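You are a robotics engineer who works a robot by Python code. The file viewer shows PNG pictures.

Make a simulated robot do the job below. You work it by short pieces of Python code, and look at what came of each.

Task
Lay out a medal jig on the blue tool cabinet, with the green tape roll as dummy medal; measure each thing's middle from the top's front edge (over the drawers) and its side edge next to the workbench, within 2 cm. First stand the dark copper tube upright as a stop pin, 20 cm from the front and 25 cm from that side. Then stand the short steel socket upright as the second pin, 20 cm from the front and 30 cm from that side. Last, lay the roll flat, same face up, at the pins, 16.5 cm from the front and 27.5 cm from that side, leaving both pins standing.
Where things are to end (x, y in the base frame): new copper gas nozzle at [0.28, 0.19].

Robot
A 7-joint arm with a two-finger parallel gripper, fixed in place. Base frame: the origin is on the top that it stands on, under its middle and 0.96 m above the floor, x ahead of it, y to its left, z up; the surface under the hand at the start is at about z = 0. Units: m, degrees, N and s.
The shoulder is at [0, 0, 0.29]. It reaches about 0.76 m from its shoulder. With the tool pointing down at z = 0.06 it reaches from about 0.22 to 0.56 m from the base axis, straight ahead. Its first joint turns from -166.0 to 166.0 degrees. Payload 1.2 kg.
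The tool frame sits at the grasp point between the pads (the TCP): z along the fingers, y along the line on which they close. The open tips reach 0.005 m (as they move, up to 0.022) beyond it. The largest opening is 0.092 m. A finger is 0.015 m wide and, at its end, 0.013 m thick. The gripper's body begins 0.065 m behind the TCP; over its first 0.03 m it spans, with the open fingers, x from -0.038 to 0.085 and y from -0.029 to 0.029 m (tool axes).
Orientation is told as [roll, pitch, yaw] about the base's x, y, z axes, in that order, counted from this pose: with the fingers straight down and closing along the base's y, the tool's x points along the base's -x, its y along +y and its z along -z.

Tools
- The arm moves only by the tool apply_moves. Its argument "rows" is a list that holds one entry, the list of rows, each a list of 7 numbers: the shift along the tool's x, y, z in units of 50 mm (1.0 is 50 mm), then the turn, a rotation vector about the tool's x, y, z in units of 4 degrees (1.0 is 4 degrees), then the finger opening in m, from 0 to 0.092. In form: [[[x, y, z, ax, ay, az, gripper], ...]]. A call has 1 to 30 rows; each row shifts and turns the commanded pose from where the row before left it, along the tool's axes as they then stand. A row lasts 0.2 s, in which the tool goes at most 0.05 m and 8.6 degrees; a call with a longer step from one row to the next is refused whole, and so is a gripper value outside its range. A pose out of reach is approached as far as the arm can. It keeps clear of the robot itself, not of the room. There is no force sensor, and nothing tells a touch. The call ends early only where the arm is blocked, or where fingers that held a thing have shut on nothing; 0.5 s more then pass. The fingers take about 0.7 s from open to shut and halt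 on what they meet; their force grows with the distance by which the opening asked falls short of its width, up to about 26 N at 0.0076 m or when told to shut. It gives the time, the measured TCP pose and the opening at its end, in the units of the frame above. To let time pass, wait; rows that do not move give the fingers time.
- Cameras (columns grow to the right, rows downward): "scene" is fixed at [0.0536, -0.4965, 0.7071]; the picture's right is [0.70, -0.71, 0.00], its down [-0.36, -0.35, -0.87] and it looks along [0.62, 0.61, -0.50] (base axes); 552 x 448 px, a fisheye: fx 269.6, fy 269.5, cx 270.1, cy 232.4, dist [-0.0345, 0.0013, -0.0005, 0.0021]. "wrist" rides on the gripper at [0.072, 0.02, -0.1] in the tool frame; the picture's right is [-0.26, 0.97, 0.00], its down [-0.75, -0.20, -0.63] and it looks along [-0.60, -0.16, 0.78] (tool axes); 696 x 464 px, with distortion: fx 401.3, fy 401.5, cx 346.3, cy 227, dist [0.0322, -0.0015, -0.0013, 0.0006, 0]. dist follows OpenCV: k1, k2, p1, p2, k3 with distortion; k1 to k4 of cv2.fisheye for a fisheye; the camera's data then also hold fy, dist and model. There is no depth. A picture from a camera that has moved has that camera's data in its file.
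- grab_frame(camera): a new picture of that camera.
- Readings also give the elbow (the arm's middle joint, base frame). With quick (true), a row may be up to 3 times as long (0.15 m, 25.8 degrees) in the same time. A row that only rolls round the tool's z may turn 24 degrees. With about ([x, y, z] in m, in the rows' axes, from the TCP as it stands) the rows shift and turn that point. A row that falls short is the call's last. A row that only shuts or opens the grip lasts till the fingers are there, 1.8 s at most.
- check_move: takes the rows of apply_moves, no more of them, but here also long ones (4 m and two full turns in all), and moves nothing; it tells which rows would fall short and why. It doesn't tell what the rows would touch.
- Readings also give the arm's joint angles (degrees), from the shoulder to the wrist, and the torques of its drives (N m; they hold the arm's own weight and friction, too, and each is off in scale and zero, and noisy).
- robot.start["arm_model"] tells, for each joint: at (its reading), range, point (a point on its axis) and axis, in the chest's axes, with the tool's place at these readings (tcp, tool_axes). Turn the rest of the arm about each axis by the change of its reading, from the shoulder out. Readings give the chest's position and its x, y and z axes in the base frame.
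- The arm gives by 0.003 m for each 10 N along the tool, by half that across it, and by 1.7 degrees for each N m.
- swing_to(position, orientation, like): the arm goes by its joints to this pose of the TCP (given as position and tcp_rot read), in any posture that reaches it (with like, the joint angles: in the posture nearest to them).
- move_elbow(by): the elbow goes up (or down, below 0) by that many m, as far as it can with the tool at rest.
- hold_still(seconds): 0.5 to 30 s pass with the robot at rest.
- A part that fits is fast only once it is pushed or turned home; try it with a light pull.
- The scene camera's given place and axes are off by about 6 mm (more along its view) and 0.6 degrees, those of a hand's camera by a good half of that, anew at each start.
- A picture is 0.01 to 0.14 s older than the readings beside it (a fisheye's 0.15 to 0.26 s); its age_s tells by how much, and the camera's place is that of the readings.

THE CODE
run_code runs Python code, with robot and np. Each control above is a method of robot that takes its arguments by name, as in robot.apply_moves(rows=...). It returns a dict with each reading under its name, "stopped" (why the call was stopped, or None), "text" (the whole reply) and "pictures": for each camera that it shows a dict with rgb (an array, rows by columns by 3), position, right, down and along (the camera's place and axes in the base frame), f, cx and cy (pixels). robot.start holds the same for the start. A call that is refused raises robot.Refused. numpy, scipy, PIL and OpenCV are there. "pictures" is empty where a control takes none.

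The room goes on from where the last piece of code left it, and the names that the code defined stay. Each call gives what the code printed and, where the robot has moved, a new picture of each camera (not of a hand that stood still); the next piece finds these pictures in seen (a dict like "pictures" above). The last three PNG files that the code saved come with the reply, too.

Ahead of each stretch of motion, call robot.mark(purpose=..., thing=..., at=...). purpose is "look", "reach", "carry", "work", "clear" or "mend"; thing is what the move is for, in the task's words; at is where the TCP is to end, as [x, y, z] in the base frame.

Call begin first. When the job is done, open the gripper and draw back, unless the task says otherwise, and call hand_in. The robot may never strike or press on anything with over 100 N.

Request:
begin()

```text
The code runs in /workdir/runs/start0.
time: 0.0
position: [0.3561, 0.1261, 0.2903]
tcp_rot: [0.0, 0.0, 0.0]
opening: 0.092
joint angles: [-17.7, 17.5, 2.7, 94.1, 2.2, 68.4, 18.2]
joint torques: [-0.24, -6.61, 0.34, -4.24, 0.06, 0.12, 0.06]
elbow: [0.1123, 0.0373, 0.5566]
chest position: [0.0006, -0.0004, 0.2903]
chest axes: [[1.0, 0.0, 0.0], [0.0, 1.0, 0.0], [0.0, 0.0, 1.0]]
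at 0 s; pictures: scene, wrist
```

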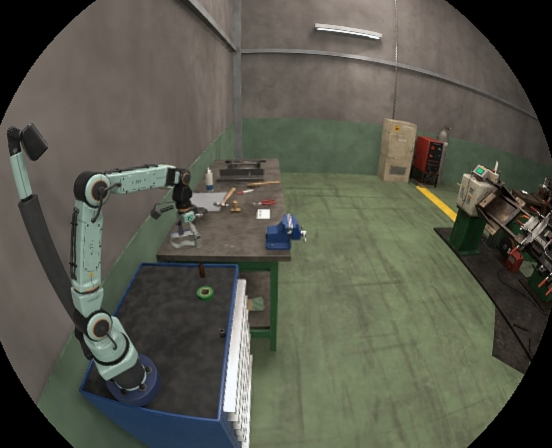

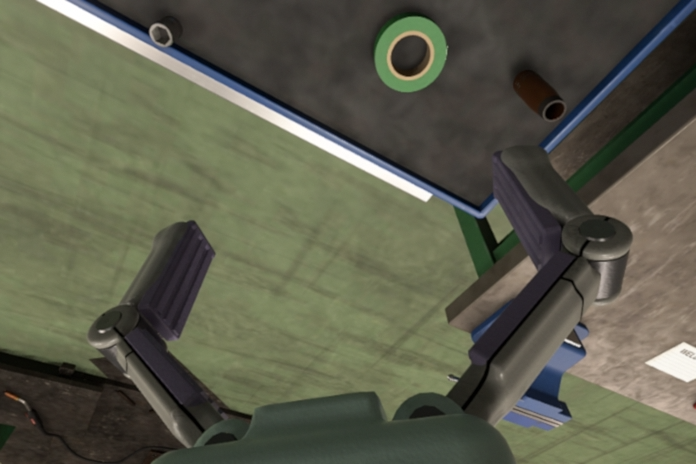

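```python
import cv2, json
from PIL import Image
st=robot.start
print(st.keys())
for k,v in st.items():
    if k not in('pictures',): print(k,v)
for c,p in st['pictures'].items():
    print(c,{k:v for k,v in p.items() if k!='rgb'})
S0=st['pictures']['scene'];W0=st['pictures']['wrist']
Image.fromarray(S0['rgb']).crop((60,230,290,448)).resize((1150,1090),Image.BICUBIC).save('s0.png')
Image.fromarray(W0['rgb']).resize((1392,928),Image.BICUBIC).save('w0.png')
```

```text
dict_keys(['stopped', 'text', 'time', 'position', 'tcp_rot', 'opening', 'joint angles', 'joint torques', 'elbow', 'chest position', 'chest axes', 'pictures', 'arm_model'])
stopped None
text time: 0.0
position: [0.3561, 0.1261, 0.2903]
tcp_rot: [0.0, 0.0, 0.0]
opening: 0.092
joint angles: [-17.7, 17.5, 2.7, 94.1, 2.2, 68.4, 18.2]
joint torques: [-0.24, -6.61, 0.34, -4.24, 0.06, 0.12, 0.06]
elbow: [0.1123, 0.0373, 0.5566]
chest position: [0.0006, -0.0004, 0.2903]
chest axes: [[1.0, 0.0, 0.0], [0.0, 1.0, 0.0], [0.0, 0.0, 1.0]]
time 0.0
position [0.3561, 0.1261, 0.2903]
tcp_rot [0.0, 0.0, 0.0]
opening 0.092
joint angles [-17.7, 17.5, 2.7, 94.1, 2.2, 68.4, 18.2]
joint torques [-0.24, -6.61, 0.34, -4.24, 0.06, 0.12, 0.06]
elbow [0.1123, 0.0373, 0.5566]
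chest position [0.0006, -0.0004, 0.2903]
chest axes [[1.0, 0.0, 0.0], [0.0, 1.0, 0.0], [0.0, 0.0, 1.0]]
arm_model {'at': [-17.7, 17.54, 2.69, 94.08, 2.2, 68.37, 18.23], 'range': [[-164.0, 164.0], [-84.0, 118.0], [-147.0, 147.0], [2.0, 147.0], [-84.0, 84.0], [-115.0, 115.0], [-172.0, 172.0]], 'point': [[0.0, 0.0, -0.1], [0.0, 0.0, 0.0], [0.025, 0.008, 0.083], [0.1101, 0.0366, 0.2675], [0.3086, 0.1107, 0.2159], [0.3562, 0.1264, 0.196], [0.3562, 0.1264, 0.126]], 'axis': [[0.0, 0.0, -1.0], [-0.3041, 0.9526, 0.0], [0.2872, 0.0917, 0.9535], [-0.3464, 0.938, 0.0142], [-0.35, -0.1152, -0.9296], [-0.3127, 0.9498, 0.0], [0.0001, 0.0, -1.0]], 'slides': [False, False, False, False, False, False, False], 'tcp': [0.3563, 0.1264, 0.0], 'tool_axes': [[-1.0, 0.0001, -0.0001], [0.0001, 1.0, 0.0], [0.0001, 0.0, -1.0]]}
scene {'position': array([ 0.0536, -0.4965,  0.7071]), 'right': array([ 0.6999, -0.7143,  0.    ]), 'down': array([-0.3578, -0.3506, -0.8655]), 'along': array([ 0.6182,  0.6058, -0.5009]), 'f': 269.6, 'cx': 270.1, 'cy': 232.4, 'fy': 269.5, 'dist': array([-0.0345,  0.0013, -0.0005,  0.0021]), 'model': 'fisheye', 'age_s': 0.252}
wrist {'position': array([0.2831, 0.1471, 0.3906]), 'right': array([0.2629, 0.9649, 0.0015]), 'down': array([ 0.7529, -0.2062,  0.6251]), 'along': array([ 0.6034, -0.1632, -0.7806]), 'f': 401.3, 'cx': 346.3, 'cy': 227.0, 'fy': 401.5, 'dist': array([ 0.0322, -0.0015, -0.0013,  0.0006,  0.    ]), 'model': 'radial', 'age_s': 0.096}
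at 0 s; pictures: s0.png, w0.png
```

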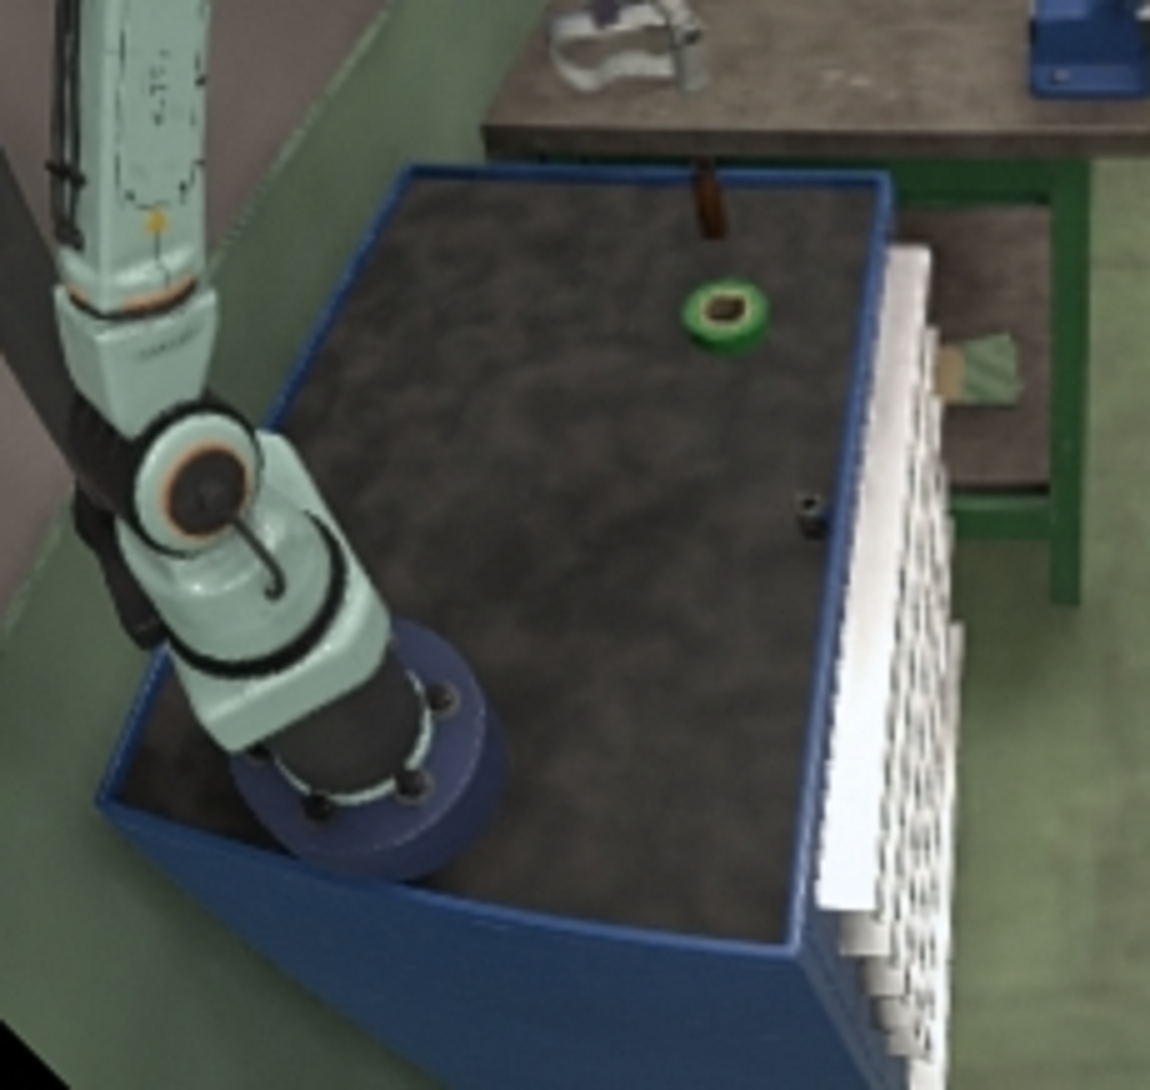

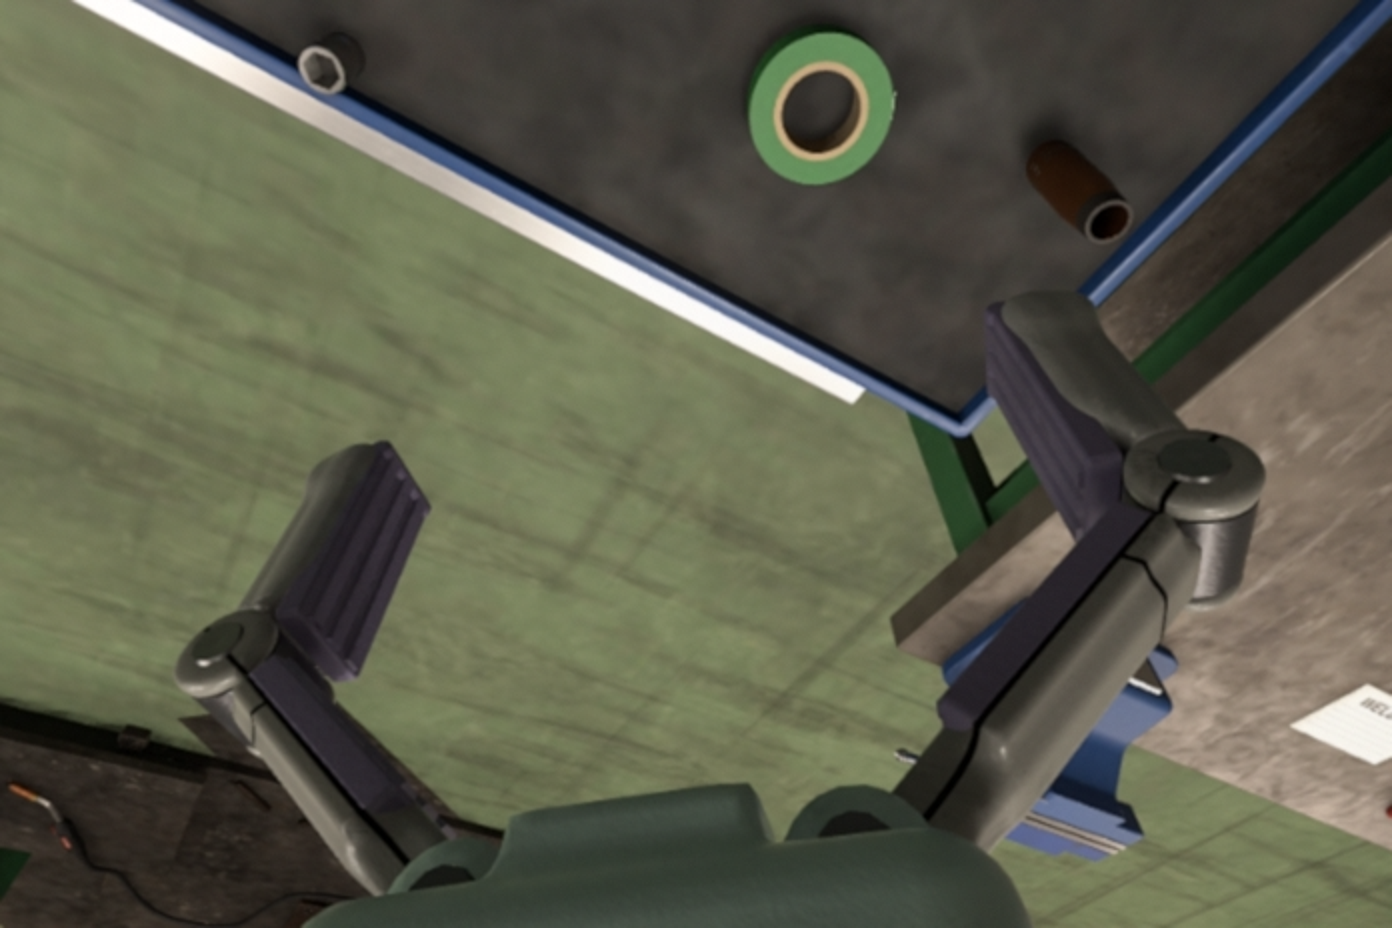

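```python
from scipy.spatial.transform import Rotation as Rot
np.set_printoptions(precision=4,suppress=True)
def KD(p):
    return np.array([[p['f'],0,p['cx']],[0,p.get('fy',p['f']),p['cy']],[0,0,1.]]),np.array(p['dist'],float)
def Rc(p):
    M=np.array([p['right'],p['down'],p['along']]).T
    u,s,vt=np.linalg.svd(M); return u@vt
def ray(p,u,v):
    K,D=KD(p); pt=np.array([[[u,v]]],float)
    if p['model']=='fisheye': n=cv2.fisheye.undistortPoints(pt,K,D)[0,0]
    else: n=cv2.undistortPoints(pt,K,D)[0,0]
    d=Rc(p)@np.array([n[0],n[1],1]); return d/np.linalg.norm(d)
def onz(p,u,v,z=0):
    d=ray(p,u,v);o=np.array(p['position']);return o+d*(z-o[2])/d[2]
def proj(p,X):
    X=np.atleast_2d(np.array(X,float));K,D=KD(p)
    c=((X-np.array(p['position']))@Rc(p)).reshape(-1,1,3)
    if p['model']=='fisheye': q=cv2.fisheye.projectPoints(c,np.zeros(3),np.zeros(3),K,D)[0]
    else: q=cv2.projectPoints(c,np.zeros(3),np.zeros(3),K,D)[0]
    return q.reshape(-1,2)
def tri(obs):
    A=np.zeros((3,3));b=np.zeros(3)
    for p,u,v in obs:
        d=ray(p,u,v);M=np.eye(3)-np.outer(d,d);A+=M;b+=M@p['position']
    X=np.linalg.solve(A,b)
    return X,[proj(p,X)[0]-[u,v] for p,u,v in obs]
def crop(p,box,s,name,gain=1.0,pts=None):
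    x0,y0,x1,y1=box
    a=np.clip((p['rgb']/255.)**(1/gain)*255,0,255).astype(np.uint8)
    im=np.array(Image.fromarray(a).crop(box).resize(((x1-x0)*s,(y1-y0)*s),Image.BICUBIC))
    if pts is not None:
        for q in pts:
            cv2.circle(im,(int(round((q[0]-x0+.5)*s-.5)),int(round((q[1]-y0+.5)*s-.5))),1,(255,0,0),-1)
    Image.fromarray(im).save(name)
def un(box,s,u,v): return (box[0]+(u+.5)/s-.5, box[1]+(v+.5)/s-.5)
sb=(60,230);wb=(0,0)
for n,s,w in [('corner',(886,177),(961,430)),('roll',(726,308),(821,110)),('socket top',(809,504),(323,70)),('tube top',(704,166),(1108,221))]:
    print(n,tri([(S0,*un(sb,5,*s)),(W0,*un(wb,2,*w))]))
for z in (0,0.012):
  print(z)
  for n,s in [('c_fr_wb',(889,173)),('c_back_wb',(408,168)),('c_fr_near',(797,951)),('c_back_near',(98,800)),('tube base',(713,232)),('socket base',(812,531))]:
    print(n,onz(S0,*un(sb,5,*s),z))
  for n,w in [('corner',(961,436)),('front',(140,0)),('side',(1392,22)),('tube base',(1054,168)),('sock base',(340,57))]:
    print(n,onz(W0,*un(wb,2,*w),z))
crop(W0,(130,0,210,70),12,'a.png',1.6)
crop(W0,(490,50,590,140),10,'b.png',1.6)
crop(S0,(180,250,260,350),10,'c.png',1.6)
```

```text
corner (array([0.5854, 0.2204, 0.0367]), [array([-0.6184,  1.0086]), array([1.092 , 4.3033])])
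roll (array([0.3922, 0.1719, 0.0467]), [array([-0.5394,  0.3405]), array([-0.0532,  3.2188])])
socket top (array([ 0.3255, -0.0155,  0.0449]), [array([-0.2907,  0.166 ]), array([0.3288, 1.5328])])
tube top (array([0.4445, 0.2652, 0.0995]), [array([-0.5088,  0.4727]), array([0.0377, 3.7528])])
0
c_fr_wb [0.6268 0.2661 0.    ]
c_back_wb [0.2914 0.5906 0.    ]
c_fr_near [ 0.1329 -0.2315  0.    ]
c_back_near [-0.1947  0.0974  0.    ]
tube base [0.4653 0.3063 0.    ]
socket base [ 0.3319 -0.0029  0.    ]
corner [0.6143 0.2269 0.    ]
front [ 0.2869 -0.0953  0.    ]
side [0.4363 0.4149 0.    ]
tube base [0.4608 0.2791 0.    ]
sock base [ 0.3271 -0.0261 -0.    ]
0.012
c_fr_wb [0.6171 0.2531 0.012 ]
c_back_wb [0.2874 0.5721 0.012 ]
c_fr_near [ 0.1316 -0.236   0.012 ]
c_back_near [-0.1905  0.0873  0.012 ]
tube base [0.4583 0.2927 0.012 ]
socket base [ 0.3272 -0.0112  0.012 ]
corner [0.6042 0.2244 0.012 ]
front [ 0.2868 -0.0879  0.012 ]
side [0.4316 0.4066 0.012 ]
tube base [0.4553 0.2751 0.012 ]
sock base [ 0.3257 -0.0207  0.012 ]
at 0 s; pictures: a.png, b.png, c.png
```

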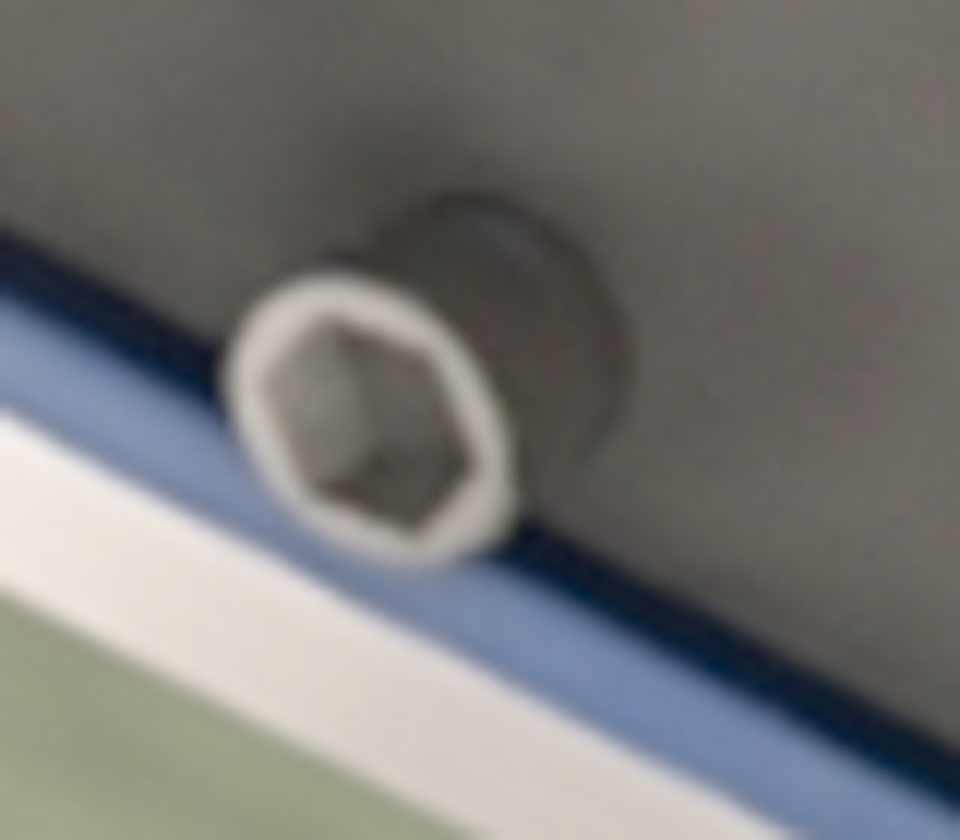

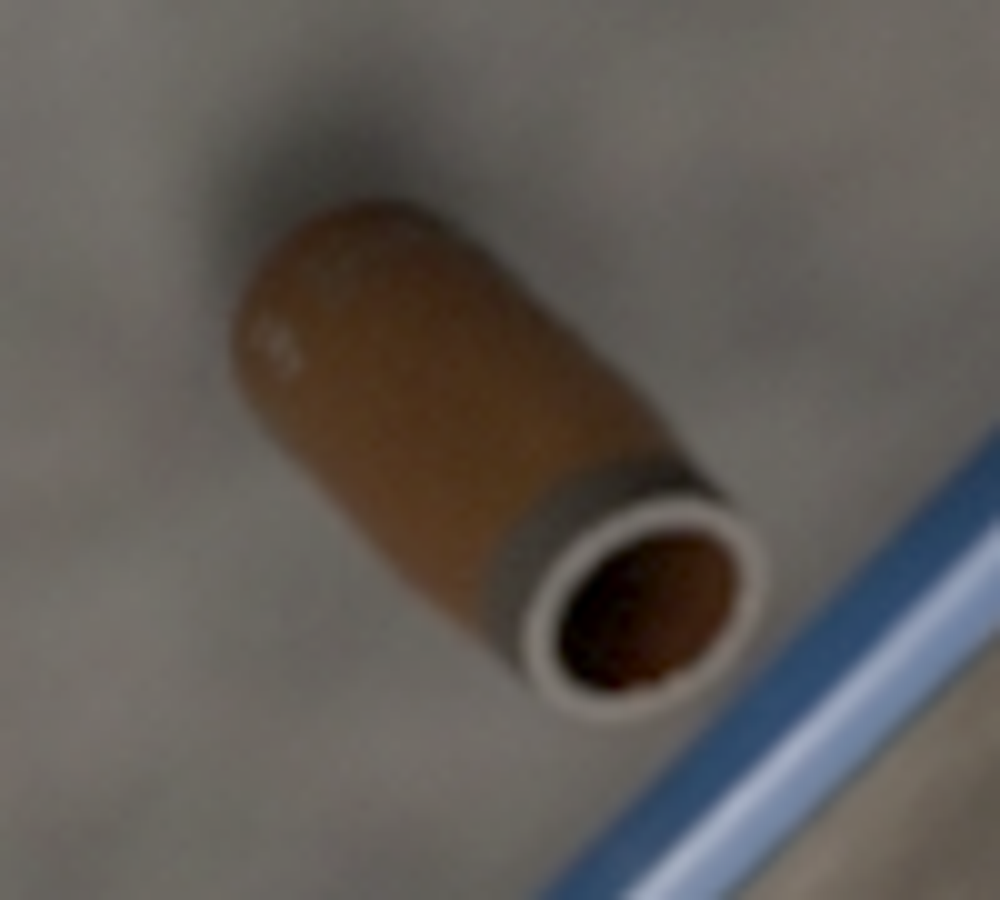

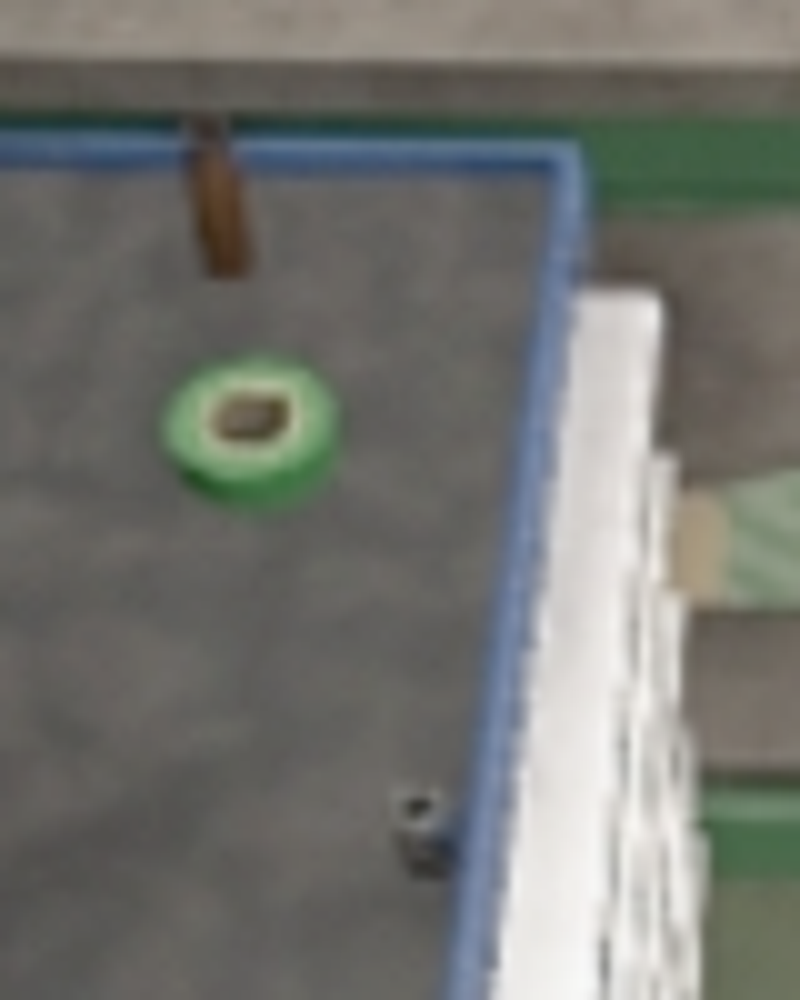

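```python
from scipy.optimize import least_squares
from scipy.ndimage import map_coordinates, gaussian_filter
def circ(c,r,z,n=60):
    t=np.linspace(0,2*np.pi,n,endpoint=False);return np.c_[c[0]+r*np.cos(t),c[1]+r*np.sin(t),np.full(n,z)]
def cres(p,pts,c,r,z):
    return np.array([np.linalg.norm(onz(p,u,v,z)[:2]-c)-r for u,v in pts])
ba=(130,0);bb=(490,50)
s_top=[un(ba,12,*q) for q in [(226,380),(250,310),(330,272),(410,295),(475,365),(513,460),(490,540),(420,567),(330,540),(260,470)]]
s_bot=[un(ba,12,*q) for q in [(410,210),(470,190),(540,213),(600,275),(630,360),(612,430)]]
t_top=[un(bb,10,*q) for q in [(524,640),(550,570),(610,518),(690,495),(750,525),(766,580),(740,650),(680,700),(610,720),(550,698)]]
t_bot=[un(bb,10,*q) for q in [(232,345),(250,280),(305,225),(375,200),(425,212)]]
for n,a,b,x0 in [('socket',s_top,s_bot,[.327,-.026,.011,.011,.038]),('tube',t_top,t_bot,[.46,.279,.009,.012,.075])]:
    f=lambda x:np.r_[cres(W0,a,x[:2],x[2],x[4]),cres(W0,b,x[:2],x[3],0)]
    r=least_squares(f,x0);print(n,r.x,np.abs(r.fun).max())
crop(W0,(360,0,460,100),10,'a.png',1.4)
crop(W0,(400,140,560,240),7,'b.png',1.4)
```

```text
socket [ 0.3265 -0.0241  0.0093  0.009   0.0269] 0.000344336153905285
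tube [0.4573 0.2768 0.0094 0.0104 0.0711] 0.00022142265670507463
at 0 s; pictures: a.png, b.png
```

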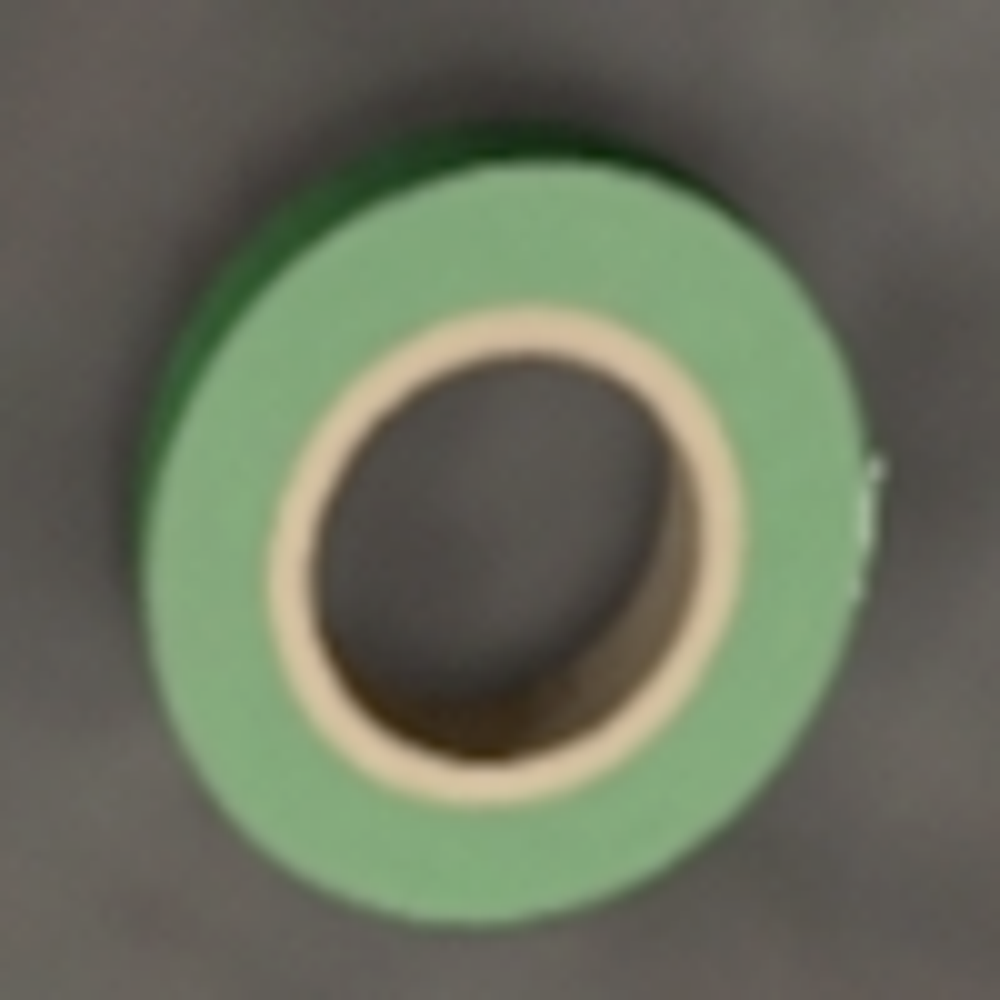

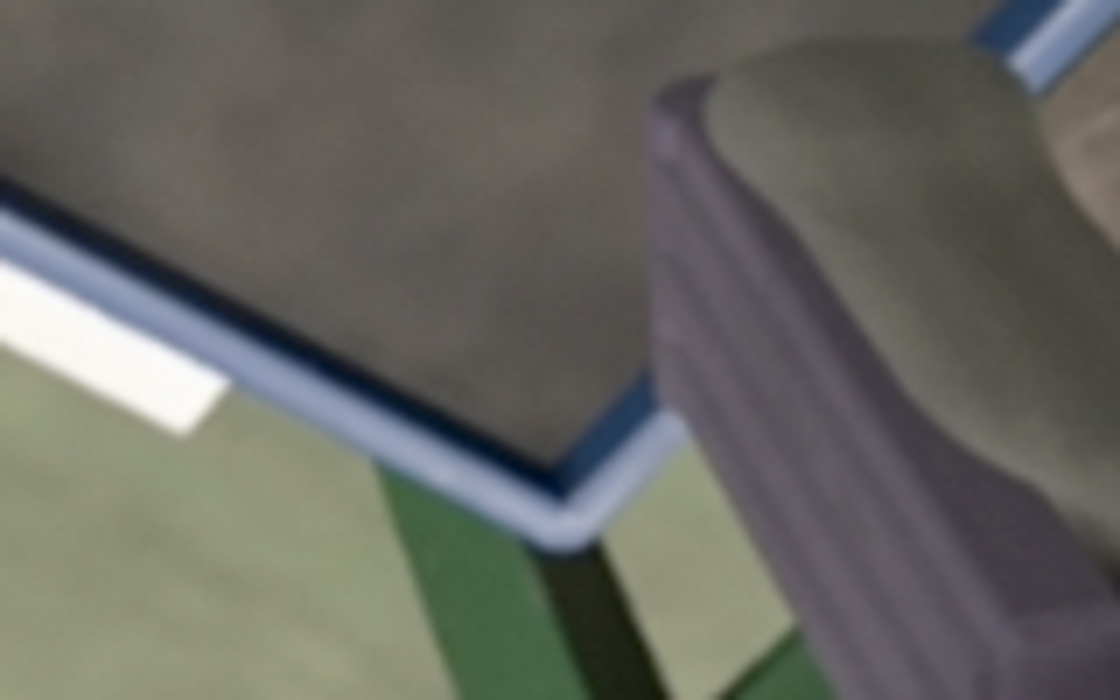

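```python
br=(360,0)
r_out=[un(br,10,*q) for q in [(143,580),(175,420),(270,275),(400,185),(540,157),(680,190),(800,295),(862,440),(820,690),(700,840),(590,903),(470,927),(320,890),(195,765)]]
r_in=[un(br,10,*q) for q in [(312,580),(345,460),(430,380),(525,352),(630,385),(703,530),(670,650),(590,735),(485,767),(370,720)]]
r_bot=[un(br,10,*q) for q in [(175,340),(260,225),(370,150),(500,120)]]
r_inb=[un(br,10,*q) for q in [(668,480),(630,590),(560,665),(450,700)]]
f=lambda x:np.r_[cres(W0,r_out,x[:2],x[2],x[4]),cres(W0,r_in,x[:2],x[3],x[4]),cres(W0,r_bot,x[:2],x[2],0),cres(W0,r_inb,x[:2],x[3],0)]
r=least_squares(f,[.4,.18,.03,.016,.019]);print(r.x,np.abs(r.fun).max())
bc=(400,140)
print('inner corner floor',onz(W0,*un(bc,7,551,467),0))
for z in (0.008,0.012,0.016): print(z,onz(W0,*un(bc,7,562,503),z),onz(W0,*un(bc,7,567,562),z))

R0=np.diag([-1.,1,-1])
def Rof(rpy): return Rot.from_euler('xyz',rpy,degrees=True).as_matrix()@R0
cmdP=np.array(st['position']);cmdR=Rof([0,0,0]);cmdG=0.092
def rows_from(poses,P=None,R=None):
    P=cmdP.copy() if P is None else P;R=cmdR.copy() if R is None else R;rows=[]
    for p,r,g in poses:
        d=R.T@(p-P)/0.05; w=Rot.from_matrix(R.T@r).as_rotvec(degrees=True)/4
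        rows.append([*map(float,d),*map(float,w),float(g)]);P=p;R=r
    return rows
for yaw in (0,30,45,-20):
  for pitch in (0,-10):
    ps=[(np.array([.44,.265,.15]),Rof([0,pitch,yaw]),.06),(np.array([.4573,.2768,.11]),Rof([0,pitch,yaw]),.06),(np.array([.4573,.2768,.05]),Rof([0,pitch,yaw]),.06)]
    print(yaw,pitch,robot.check_move(rows=[rows_from(ps)])['text'])
```

```text
[0.3995 0.1739 0.0316 0.0171 0.0186] 0.0004916279083635768
inner corner floor [ 0.5962  0.2257 -0.    ]
0.008 [0.5979 0.2254 0.008 ] [0.6109 0.2254 0.008 ]
0.012 [0.5946 0.2245 0.012 ] [0.6075 0.2246 0.012 ]
0.016 [0.5913 0.2237 0.016 ] [0.604  0.2238 0.016 ]
0 0 every row is in reach
0 -10 every row is in reach
30 0 every row is in reach
30 -10 every row is in reach
45 0 every row is in reach
45 -10 every row is in reach
-20 0 every row is in reach
-20 -10 every row is in reach
at 0 s; pictures: scene, wrist
```

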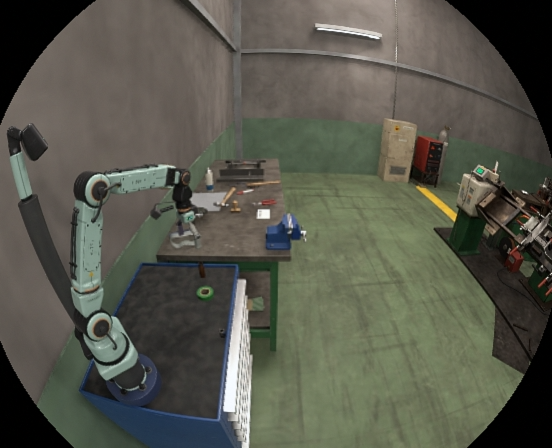

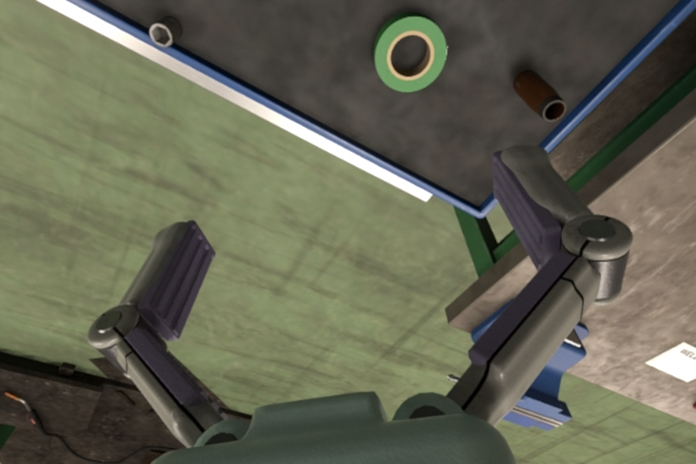

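```python
from scipy.spatial.transform import Slerp
def bez(ctrl,t):
    c=[np.array(x,float) for x in ctrl]
    while len(c)>1: c=[(1-t)*a+t*b for a,b in zip(c[:-1],c[1:])]
    return c[0]
def rounded(pts,rad):
    pts=[np.array(p,float) for p in pts];out=[pts[0]]
    rads=rad if hasattr(rad,'__len__') else [rad]*(len(pts)-2)
    for i in range(1,len(pts)-1):
        a,b,c=pts[i-1:i+2];la=np.linalg.norm(a-b);lc=np.linalg.norm(c-b)
        ra=min(rads[i-1],la*(1 if i==1 else .5));rc=min(rads[i-1],lc*(1 if i==len(pts)-2 else .5))
        out+= [bez([b+(a-b)/la*ra,b,b+(c-b)/lc*rc],t) for t in np.linspace(0,1,20)]
    out.append(pts[-1]);return np.array(out)
def ss(x): x=np.clip(x,0,1);return x*x*(3-2*x)
def plan(vias,R1=None,g1=None,rad=0.04,v=0.035,rspan=(0,1),gspan=(0,1),nmin=3,wmax=7.5):
    R1=cmdR if R1 is None else R1; g1=cmdG if g1 is None else g1
    C=rounded([cmdP]+list(vias),rad);s=np.r_[0,np.cumsum(np.linalg.norm(np.diff(C,axis=0),axis=1))];L=s[-1]
    sl=Slerp([0,1],Rot.from_matrix([cmdR,R1]))
    for n in range(nmin,31):
        u=ss(np.arange(1,n+1)/n)
        ps=[(np.array([np.interp(x*L,s,C[:,k]) for k in range(3)]),sl(np.clip((x-rspan[0])/(rspan[1]-rspan[0]),0,1)).as_matrix(),cmdG+(g1-cmdG)*np.clip((x-gspan[0])/(gspan[1]-gspan[0]),0,1)) for x in u]
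        rw=np.array(rows_from(ps))
        if np.linalg.norm(rw[:,:3],axis=1).max()*.05<=v and np.linalg.norm(rw[:,3:6],axis=1).max()*4<=wmax: break
    return ps
log=[]
def go(ps):
    global cmdP,cmdR,cmdG
    rows=rows_from(ps)
    for r in rows: r[6]=float(np.clip(r[6],0,0.092))
    ck=robot.check_move(rows=[rows])['text']
    if 'every row is in reach' not in ck: print('NOT RUN',ck);return None
    o=robot.apply_moves(rows=[rows]);log.append(o)
    cmdP,cmdR,cmdG=ps[-1][0].copy(),ps[-1][1].copy(),ps[-1][2]
    print(len(rows),'rows; cmd',cmdP,'| stopped',o['stopped']);print(o['text']);return o
tube=np.array([.4573,.2768])
tgt=[*tube,0.115]
robot.mark(purpose='reach',thing='dark copper tube',at=[float(x) for x in tgt])
o=go(plan([[tube[0]-.008,tube[1]-.012,0.19],tgt],Rof([0,0,30]),0.056,rad=0.07,rspan=(0,.85),gspan=(0.1,.8)))
```

```text
12 rows; cmd [0.4573 0.2768 0.115 ] | stopped None
time: 3.0
position: [0.4579, 0.2774, 0.1149]
tcp_rot: [0.1, -0.1, 29.9]
opening: 0.0567
joint angles: [-31.2, 64.3, -0.4, 48.8, -1.2, 66.8, 2.2]
joint torques: [-0.35, -10.39, 0.24, -3.94, 0.07, 0.01, 0.09]
elbow: [0.2313, 0.1423, 0.3903]
joints allow a turn about the tool's z of: [230.0, -230.0]
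chest position: [0.0006, -0.0004, 0.2903]
chest axes: [[1.0, 0.0, 0.0], [0.0, 1.0, 0.0], [0.0, 0.0, 1.0]]
at 3 s; pictures: scene, wrist
```

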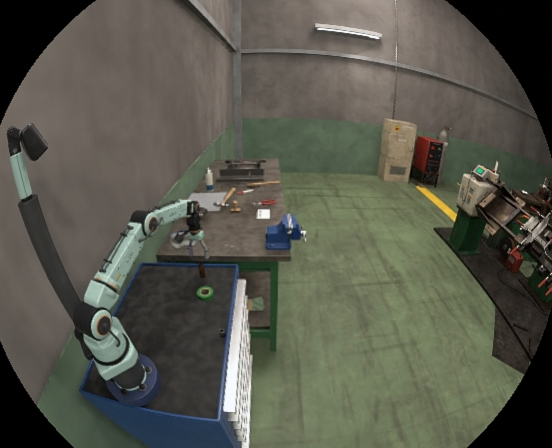

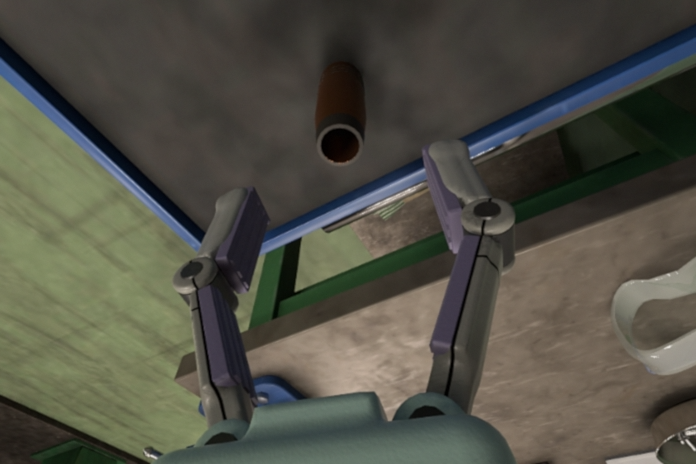

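```python
W1=seen['wrist'];S1=seen['scene']
print({k:v for k,v in W1.items() if k!='rgb'})
pts=np.r_[proj(W1,circ(tube,.0094,.0711)),proj(W1,circ(tube,.0104,0))]
crop(W1,(285,50,405,175),8,'a.png',1.7,pts)
crop(W1,(160,120,540,320),4,'b.png',1.5,proj(W1,[np.array(o['position'])+cmdR@[x,y,z] for x in(-.0075,.0075) for y in(-.02835,.02835) for z in np.arange(-.02,.0201,.005)]))
```

```text
{'position': array([0.3852, 0.2586, 0.2155]), 'right': array([-0.2556,  0.9668,  0.0004]), 'down': array([0.7533, 0.1988, 0.6268]), 'along': array([ 0.6059,  0.1605, -0.7792]), 'f': 401.3, 'cx': 346.3, 'cy': 227.0, 'fy': 401.5, 'dist': array([ 0.0322, -0.0015, -0.0013,  0.0006,  0.    ]), 'model': 'radial', 'age_s': 0.076}
at 3 s; pictures: a.png, b.png
```

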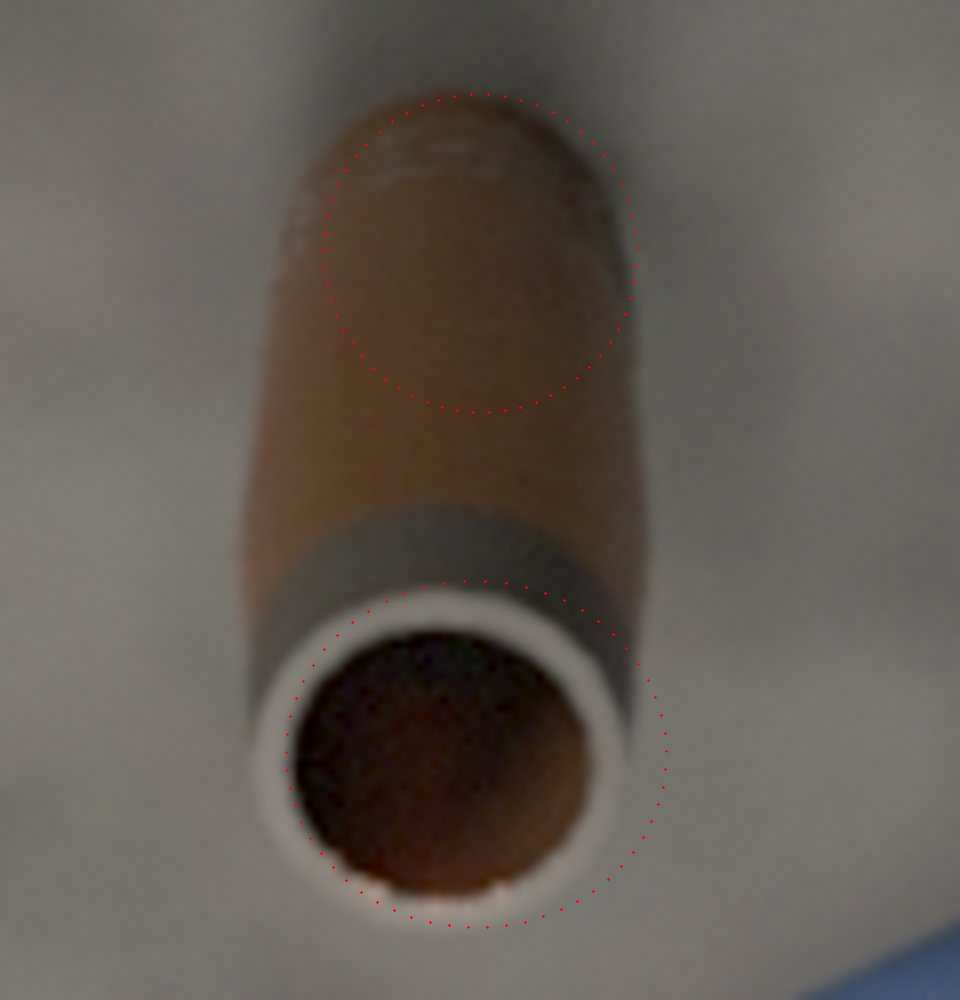

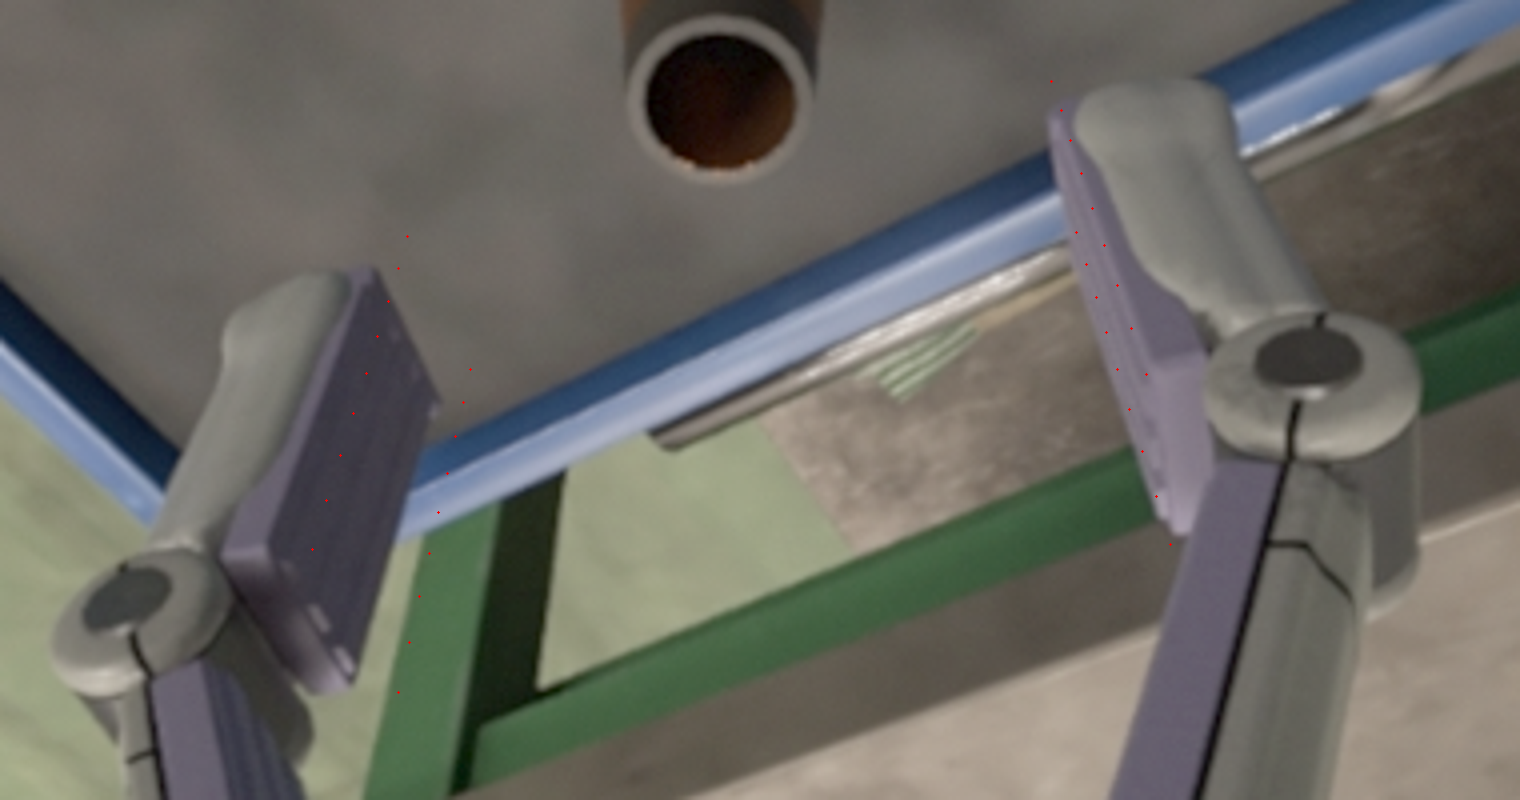

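```python
tgt=[.4572,.2763,0.045]
robot.mark(purpose='reach',thing='dark copper tube',at=tgt)
ps=plan([tgt],None,0.044,v=0.022)
ps.append((ps[-1][0],ps[-1][1],0.044))
ps.append((ps[-1][0],ps[-1][1],0.0))
o=go(ps)
```

```text
7 rows; cmd [0.4572 0.2763 0.045 ] | stopped None
time: 5.2
position: [0.458, 0.2767, 0.0453]
tcp_rot: [0.1, -0.1, 29.9]
opening: 0.0228
joint angles: [-31.2, 72.4, -0.5, 47.5, -1.0, 60.0, 2.1]
joint torques: [-0.85, -10.39, 0.26, -3.71, -0.02, 0.14, 0.11]
elbow: [0.2449, 0.1496, 0.3482]
joints allow a turn about the tool's z of: [220.0, -230.0]
chest position: [0.0006, -0.0004, 0.2903]
chest axes: [[1.0, 0.0, 0.0], [0.0, 1.0, 0.0], [0.0, 0.0, 1.0]]
at 5 s; pictures: scene, wrist
```

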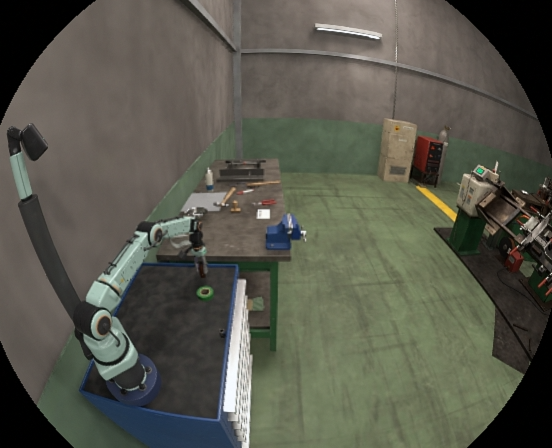

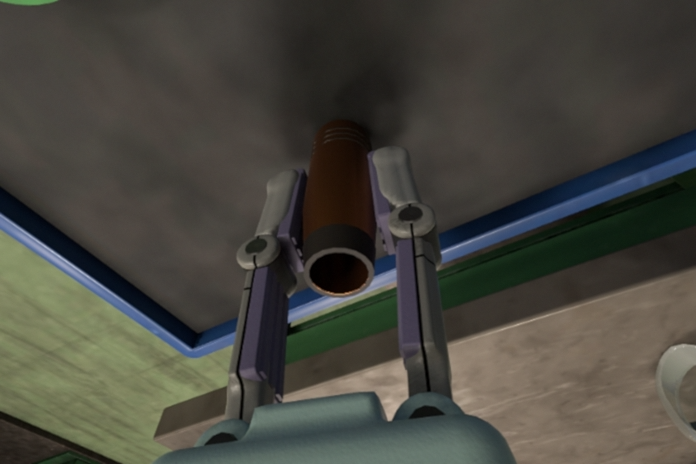

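```python
W2=seen['wrist'];S2=seen['scene']
def bluemask(p):
    a=gaussian_filter(p['rgb'].astype(float),(0.7,0.7,0));return (a[...,2]-a[...,0]>12)&(a[...,2]>a[...,1]+5)
def band(p,cols,vf,hw):
    m=bluemask(p);inn=[];out=[]
    for u in cols:
        v0=int(vf(u));lo=max(0,v0-hw);idx=np.where(m[lo:v0+hw,u])[0]
        if len(idx)>3: inn.append((u,lo+idx.min()-.5));out.append((u,lo+idx.max()+.5))
    return inn,out
lin=lambda a,b:(lambda u:a[1]+(u-a[0])*(b[1]-a[1])/(b[0]-a[0]))
E={'f':[(W0,band(W0,list(range(100,145,5))+list(range(190,470,10)),lin((85,0),(480,213)),14)),(W1,band(W1,range(5,185,8),lin((0,55),(195,240)),26)),(W2,band(W2,range(5,180,8),lin((0,207),(190,349)),30))],
   's':[(W0,band(W0,range(572,680,6),lin((548,147),(696,0)),20)),(W1,band(W1,list(range(275,420,8))+list(range(480,690,8)),lin((270,240),(696,38)),24)),(W2,band(W2,range(450,690,8),lin((445,245),(696,150)),28))]}
for z in (0.008,0.012,0.016):
  print('z',z)
  for k in E:
    for p,(inn,out) in E[k]:
        P=np.array([onz(p,u,v,z)[:2] for u,v in out]);m=P.mean(0);d=np.linalg.svd(P-m)[2][0]
        n=np.array([.7071,-.7071]) if k=='f' else np.array([.7071,.7071])
        print(k,round(np.degrees(np.arctan(d[1]/d[0])),2),round(m@n,4),m)
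def fE(x):
    c=x[:2];a=np.radians(x[2]);es=np.array([np.cos(a),np.sin(a)]);ef=np.array([np.sin(a),-np.cos(a)]);r=[]
    for k in E:
        for p,(inn,out) in E[k]:
            r+=[(onz(p,u,v,x[3])[:2]-c)@(ef if k=='f' else es) for u,v in out]
    return np.array(r)
r=least_squares(fE,[.6,.22,45,.012],loss='soft_l1',f_scale=.001);print(r.x,r.fun.std())
corner=r.x[:2];a=np.radians(r.x[2]);es=np.array([np.cos(a),np.sin(a)]);ef=np.array([np.sin(a),-np.cos(a)])
spot=lambda f,s:corner-f*ef-s*es
print(spot(.2,.25),spot(.2,.3),spot(.165,.275))
pts=np.r_[proj(W2,circ(tube,.0094,.0711)),proj(W2,circ(tube,.011,0))]
crop(W2,(270,100,420,310),5,'a.png',1.7,pts)
crop(W2,(160,300,240,370),10,'b.png',1.7)
```

```text
z 0.008
f 44.53 0.2704 [0.4286 0.0462]
f 44.82 0.2741 [0.5371 0.1494]
f 44.71 0.2739 [0.5625 0.1751]
s -45.4 0.5936 [0.4791 0.3604]
s -45.07 0.5916 [0.4784 0.3583]
s -45.33 0.5914 [0.4622 0.3742]
z 0.012
f 44.53 0.2686 [0.4271 0.0473]
f 44.82 0.2706 [0.5341 0.1515]
f 44.71 0.2686 [0.5573 0.1775]
s -45.4 0.5906 [0.4771 0.3581]
s -45.07 0.589 [0.4766 0.3564]
s -45.33 0.5874 [0.4599 0.3708]
z 0.016
f 44.53 0.2667 [0.4255 0.0483]
f 44.82 0.267 [0.5312 0.1536]
f 44.71 0.2632 [0.5521 0.1799]
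s -45.4 0.5875 [0.475  0.3559]
s -45.07 0.5864 [0.4748 0.3544]
s -45.33 0.5834 [0.4576 0.3674]
[ 0.6087  0.2238 44.5132  0.0099] 0.0009422817591549007
[0.2902 0.1911] [0.2545 0.1561] [0.2969 0.1487]
at 5 s; pictures: a.png, b.png
```

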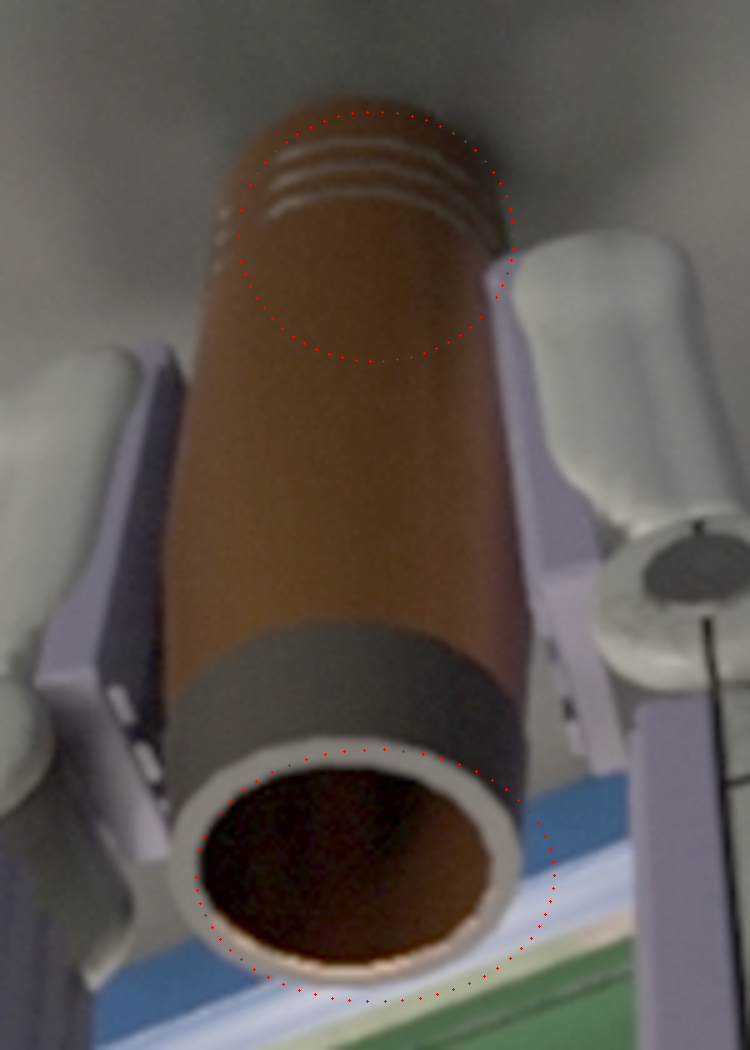

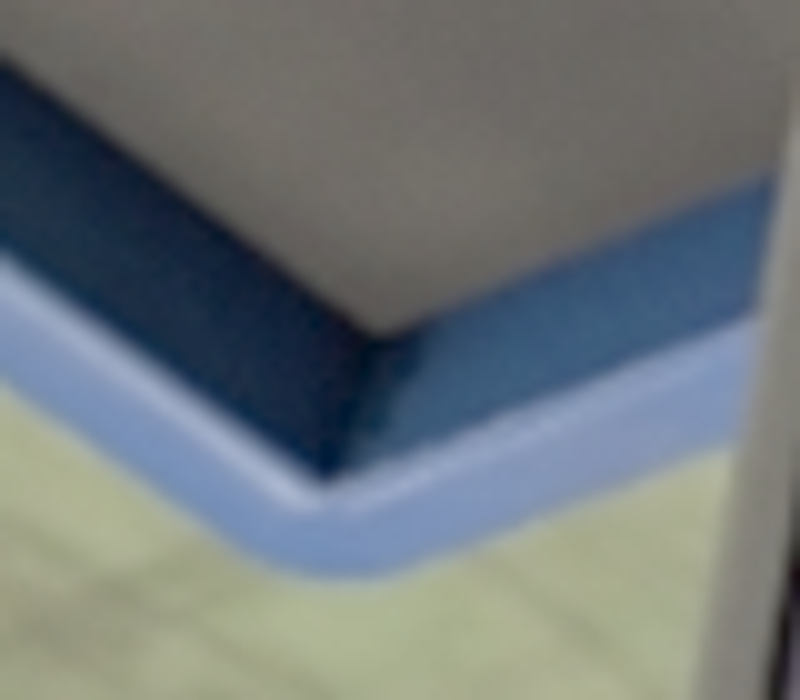

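```python
T1=np.array([.282,.191])
tgt=[.282,.191,0.0448]
robot.mark(purpose='carry',thing='dark copper tube',at=tgt)
ps=plan([[cmdP[0],cmdP[1],.105],[*T1,.105],tgt],None,None,rad=0.04,v=0.028)
o=go(ps)
```

```text
16 rows; cmd [0.282  0.191  0.0448] | stopped stopped in row 9: the held thing left the tool; the commanded pose is now the measured one
time: 7.3
position: [0.3676, 0.2333, 0.1038]
tcp_rot: [0.1, -0.2, 29.9]
opening: 0.0
joint angles: [-32.5, 45.1, -0.2, 91.1, -0.4, 43.6, 2.7]
joint torques: [-0.33, -9.15, 0.39, -3.46, 0.09, 0.19, 0.12]
elbow: [0.1908, 0.1214, 0.4739]
joints allow a turn about the tool's z of: [210.0, -210.0]
chest position: [0.0006, -0.0004, 0.2903]
chest axes: [[1.0, 0.0, 0.0], [0.0, 1.0, 0.0], [0.0, 0.0, 1.0]]
stopped in row 9: the held thing left the tool; the commanded pose is now the measured one
at 8 s; pictures: scene, wrist
```

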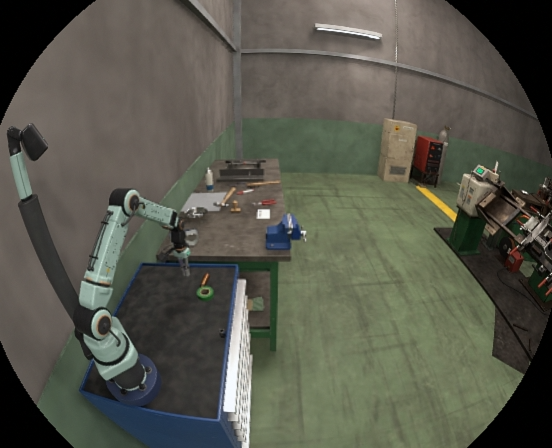

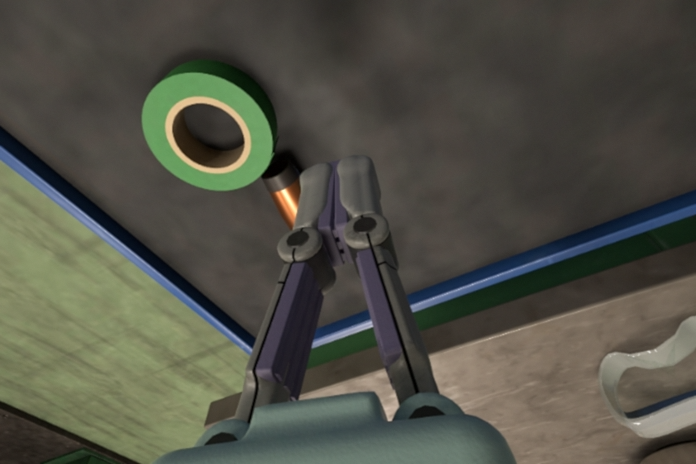

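```python
def sync(o):
    global cmdP,cmdR
    cmdP=np.array(o['position']);cmdR=Rof(o['tcp_rot'])
sync(o)
W3=seen['wrist'];S3=seen['scene']
g=robot.grab_frame(camera='wrist');W3b=g['pictures']['wrist'];print(g['text'])
g=robot.grab_frame(camera='scene');S3b=g['pictures']['scene']
roll=np.array([.3995,.1739])
crop(W3b,(130,40,430,300),4,'a.png',1.5,proj(W3b,circ(roll,.0316,.0186)))
crop(S3b,(165,235,245,315),12,'b.png',1.6)
crop(S2,(165,215,245,305),12,'c.png',1.6)
```

```text
taken
at 8 s; pictures: a.png, b.png, c.png
```

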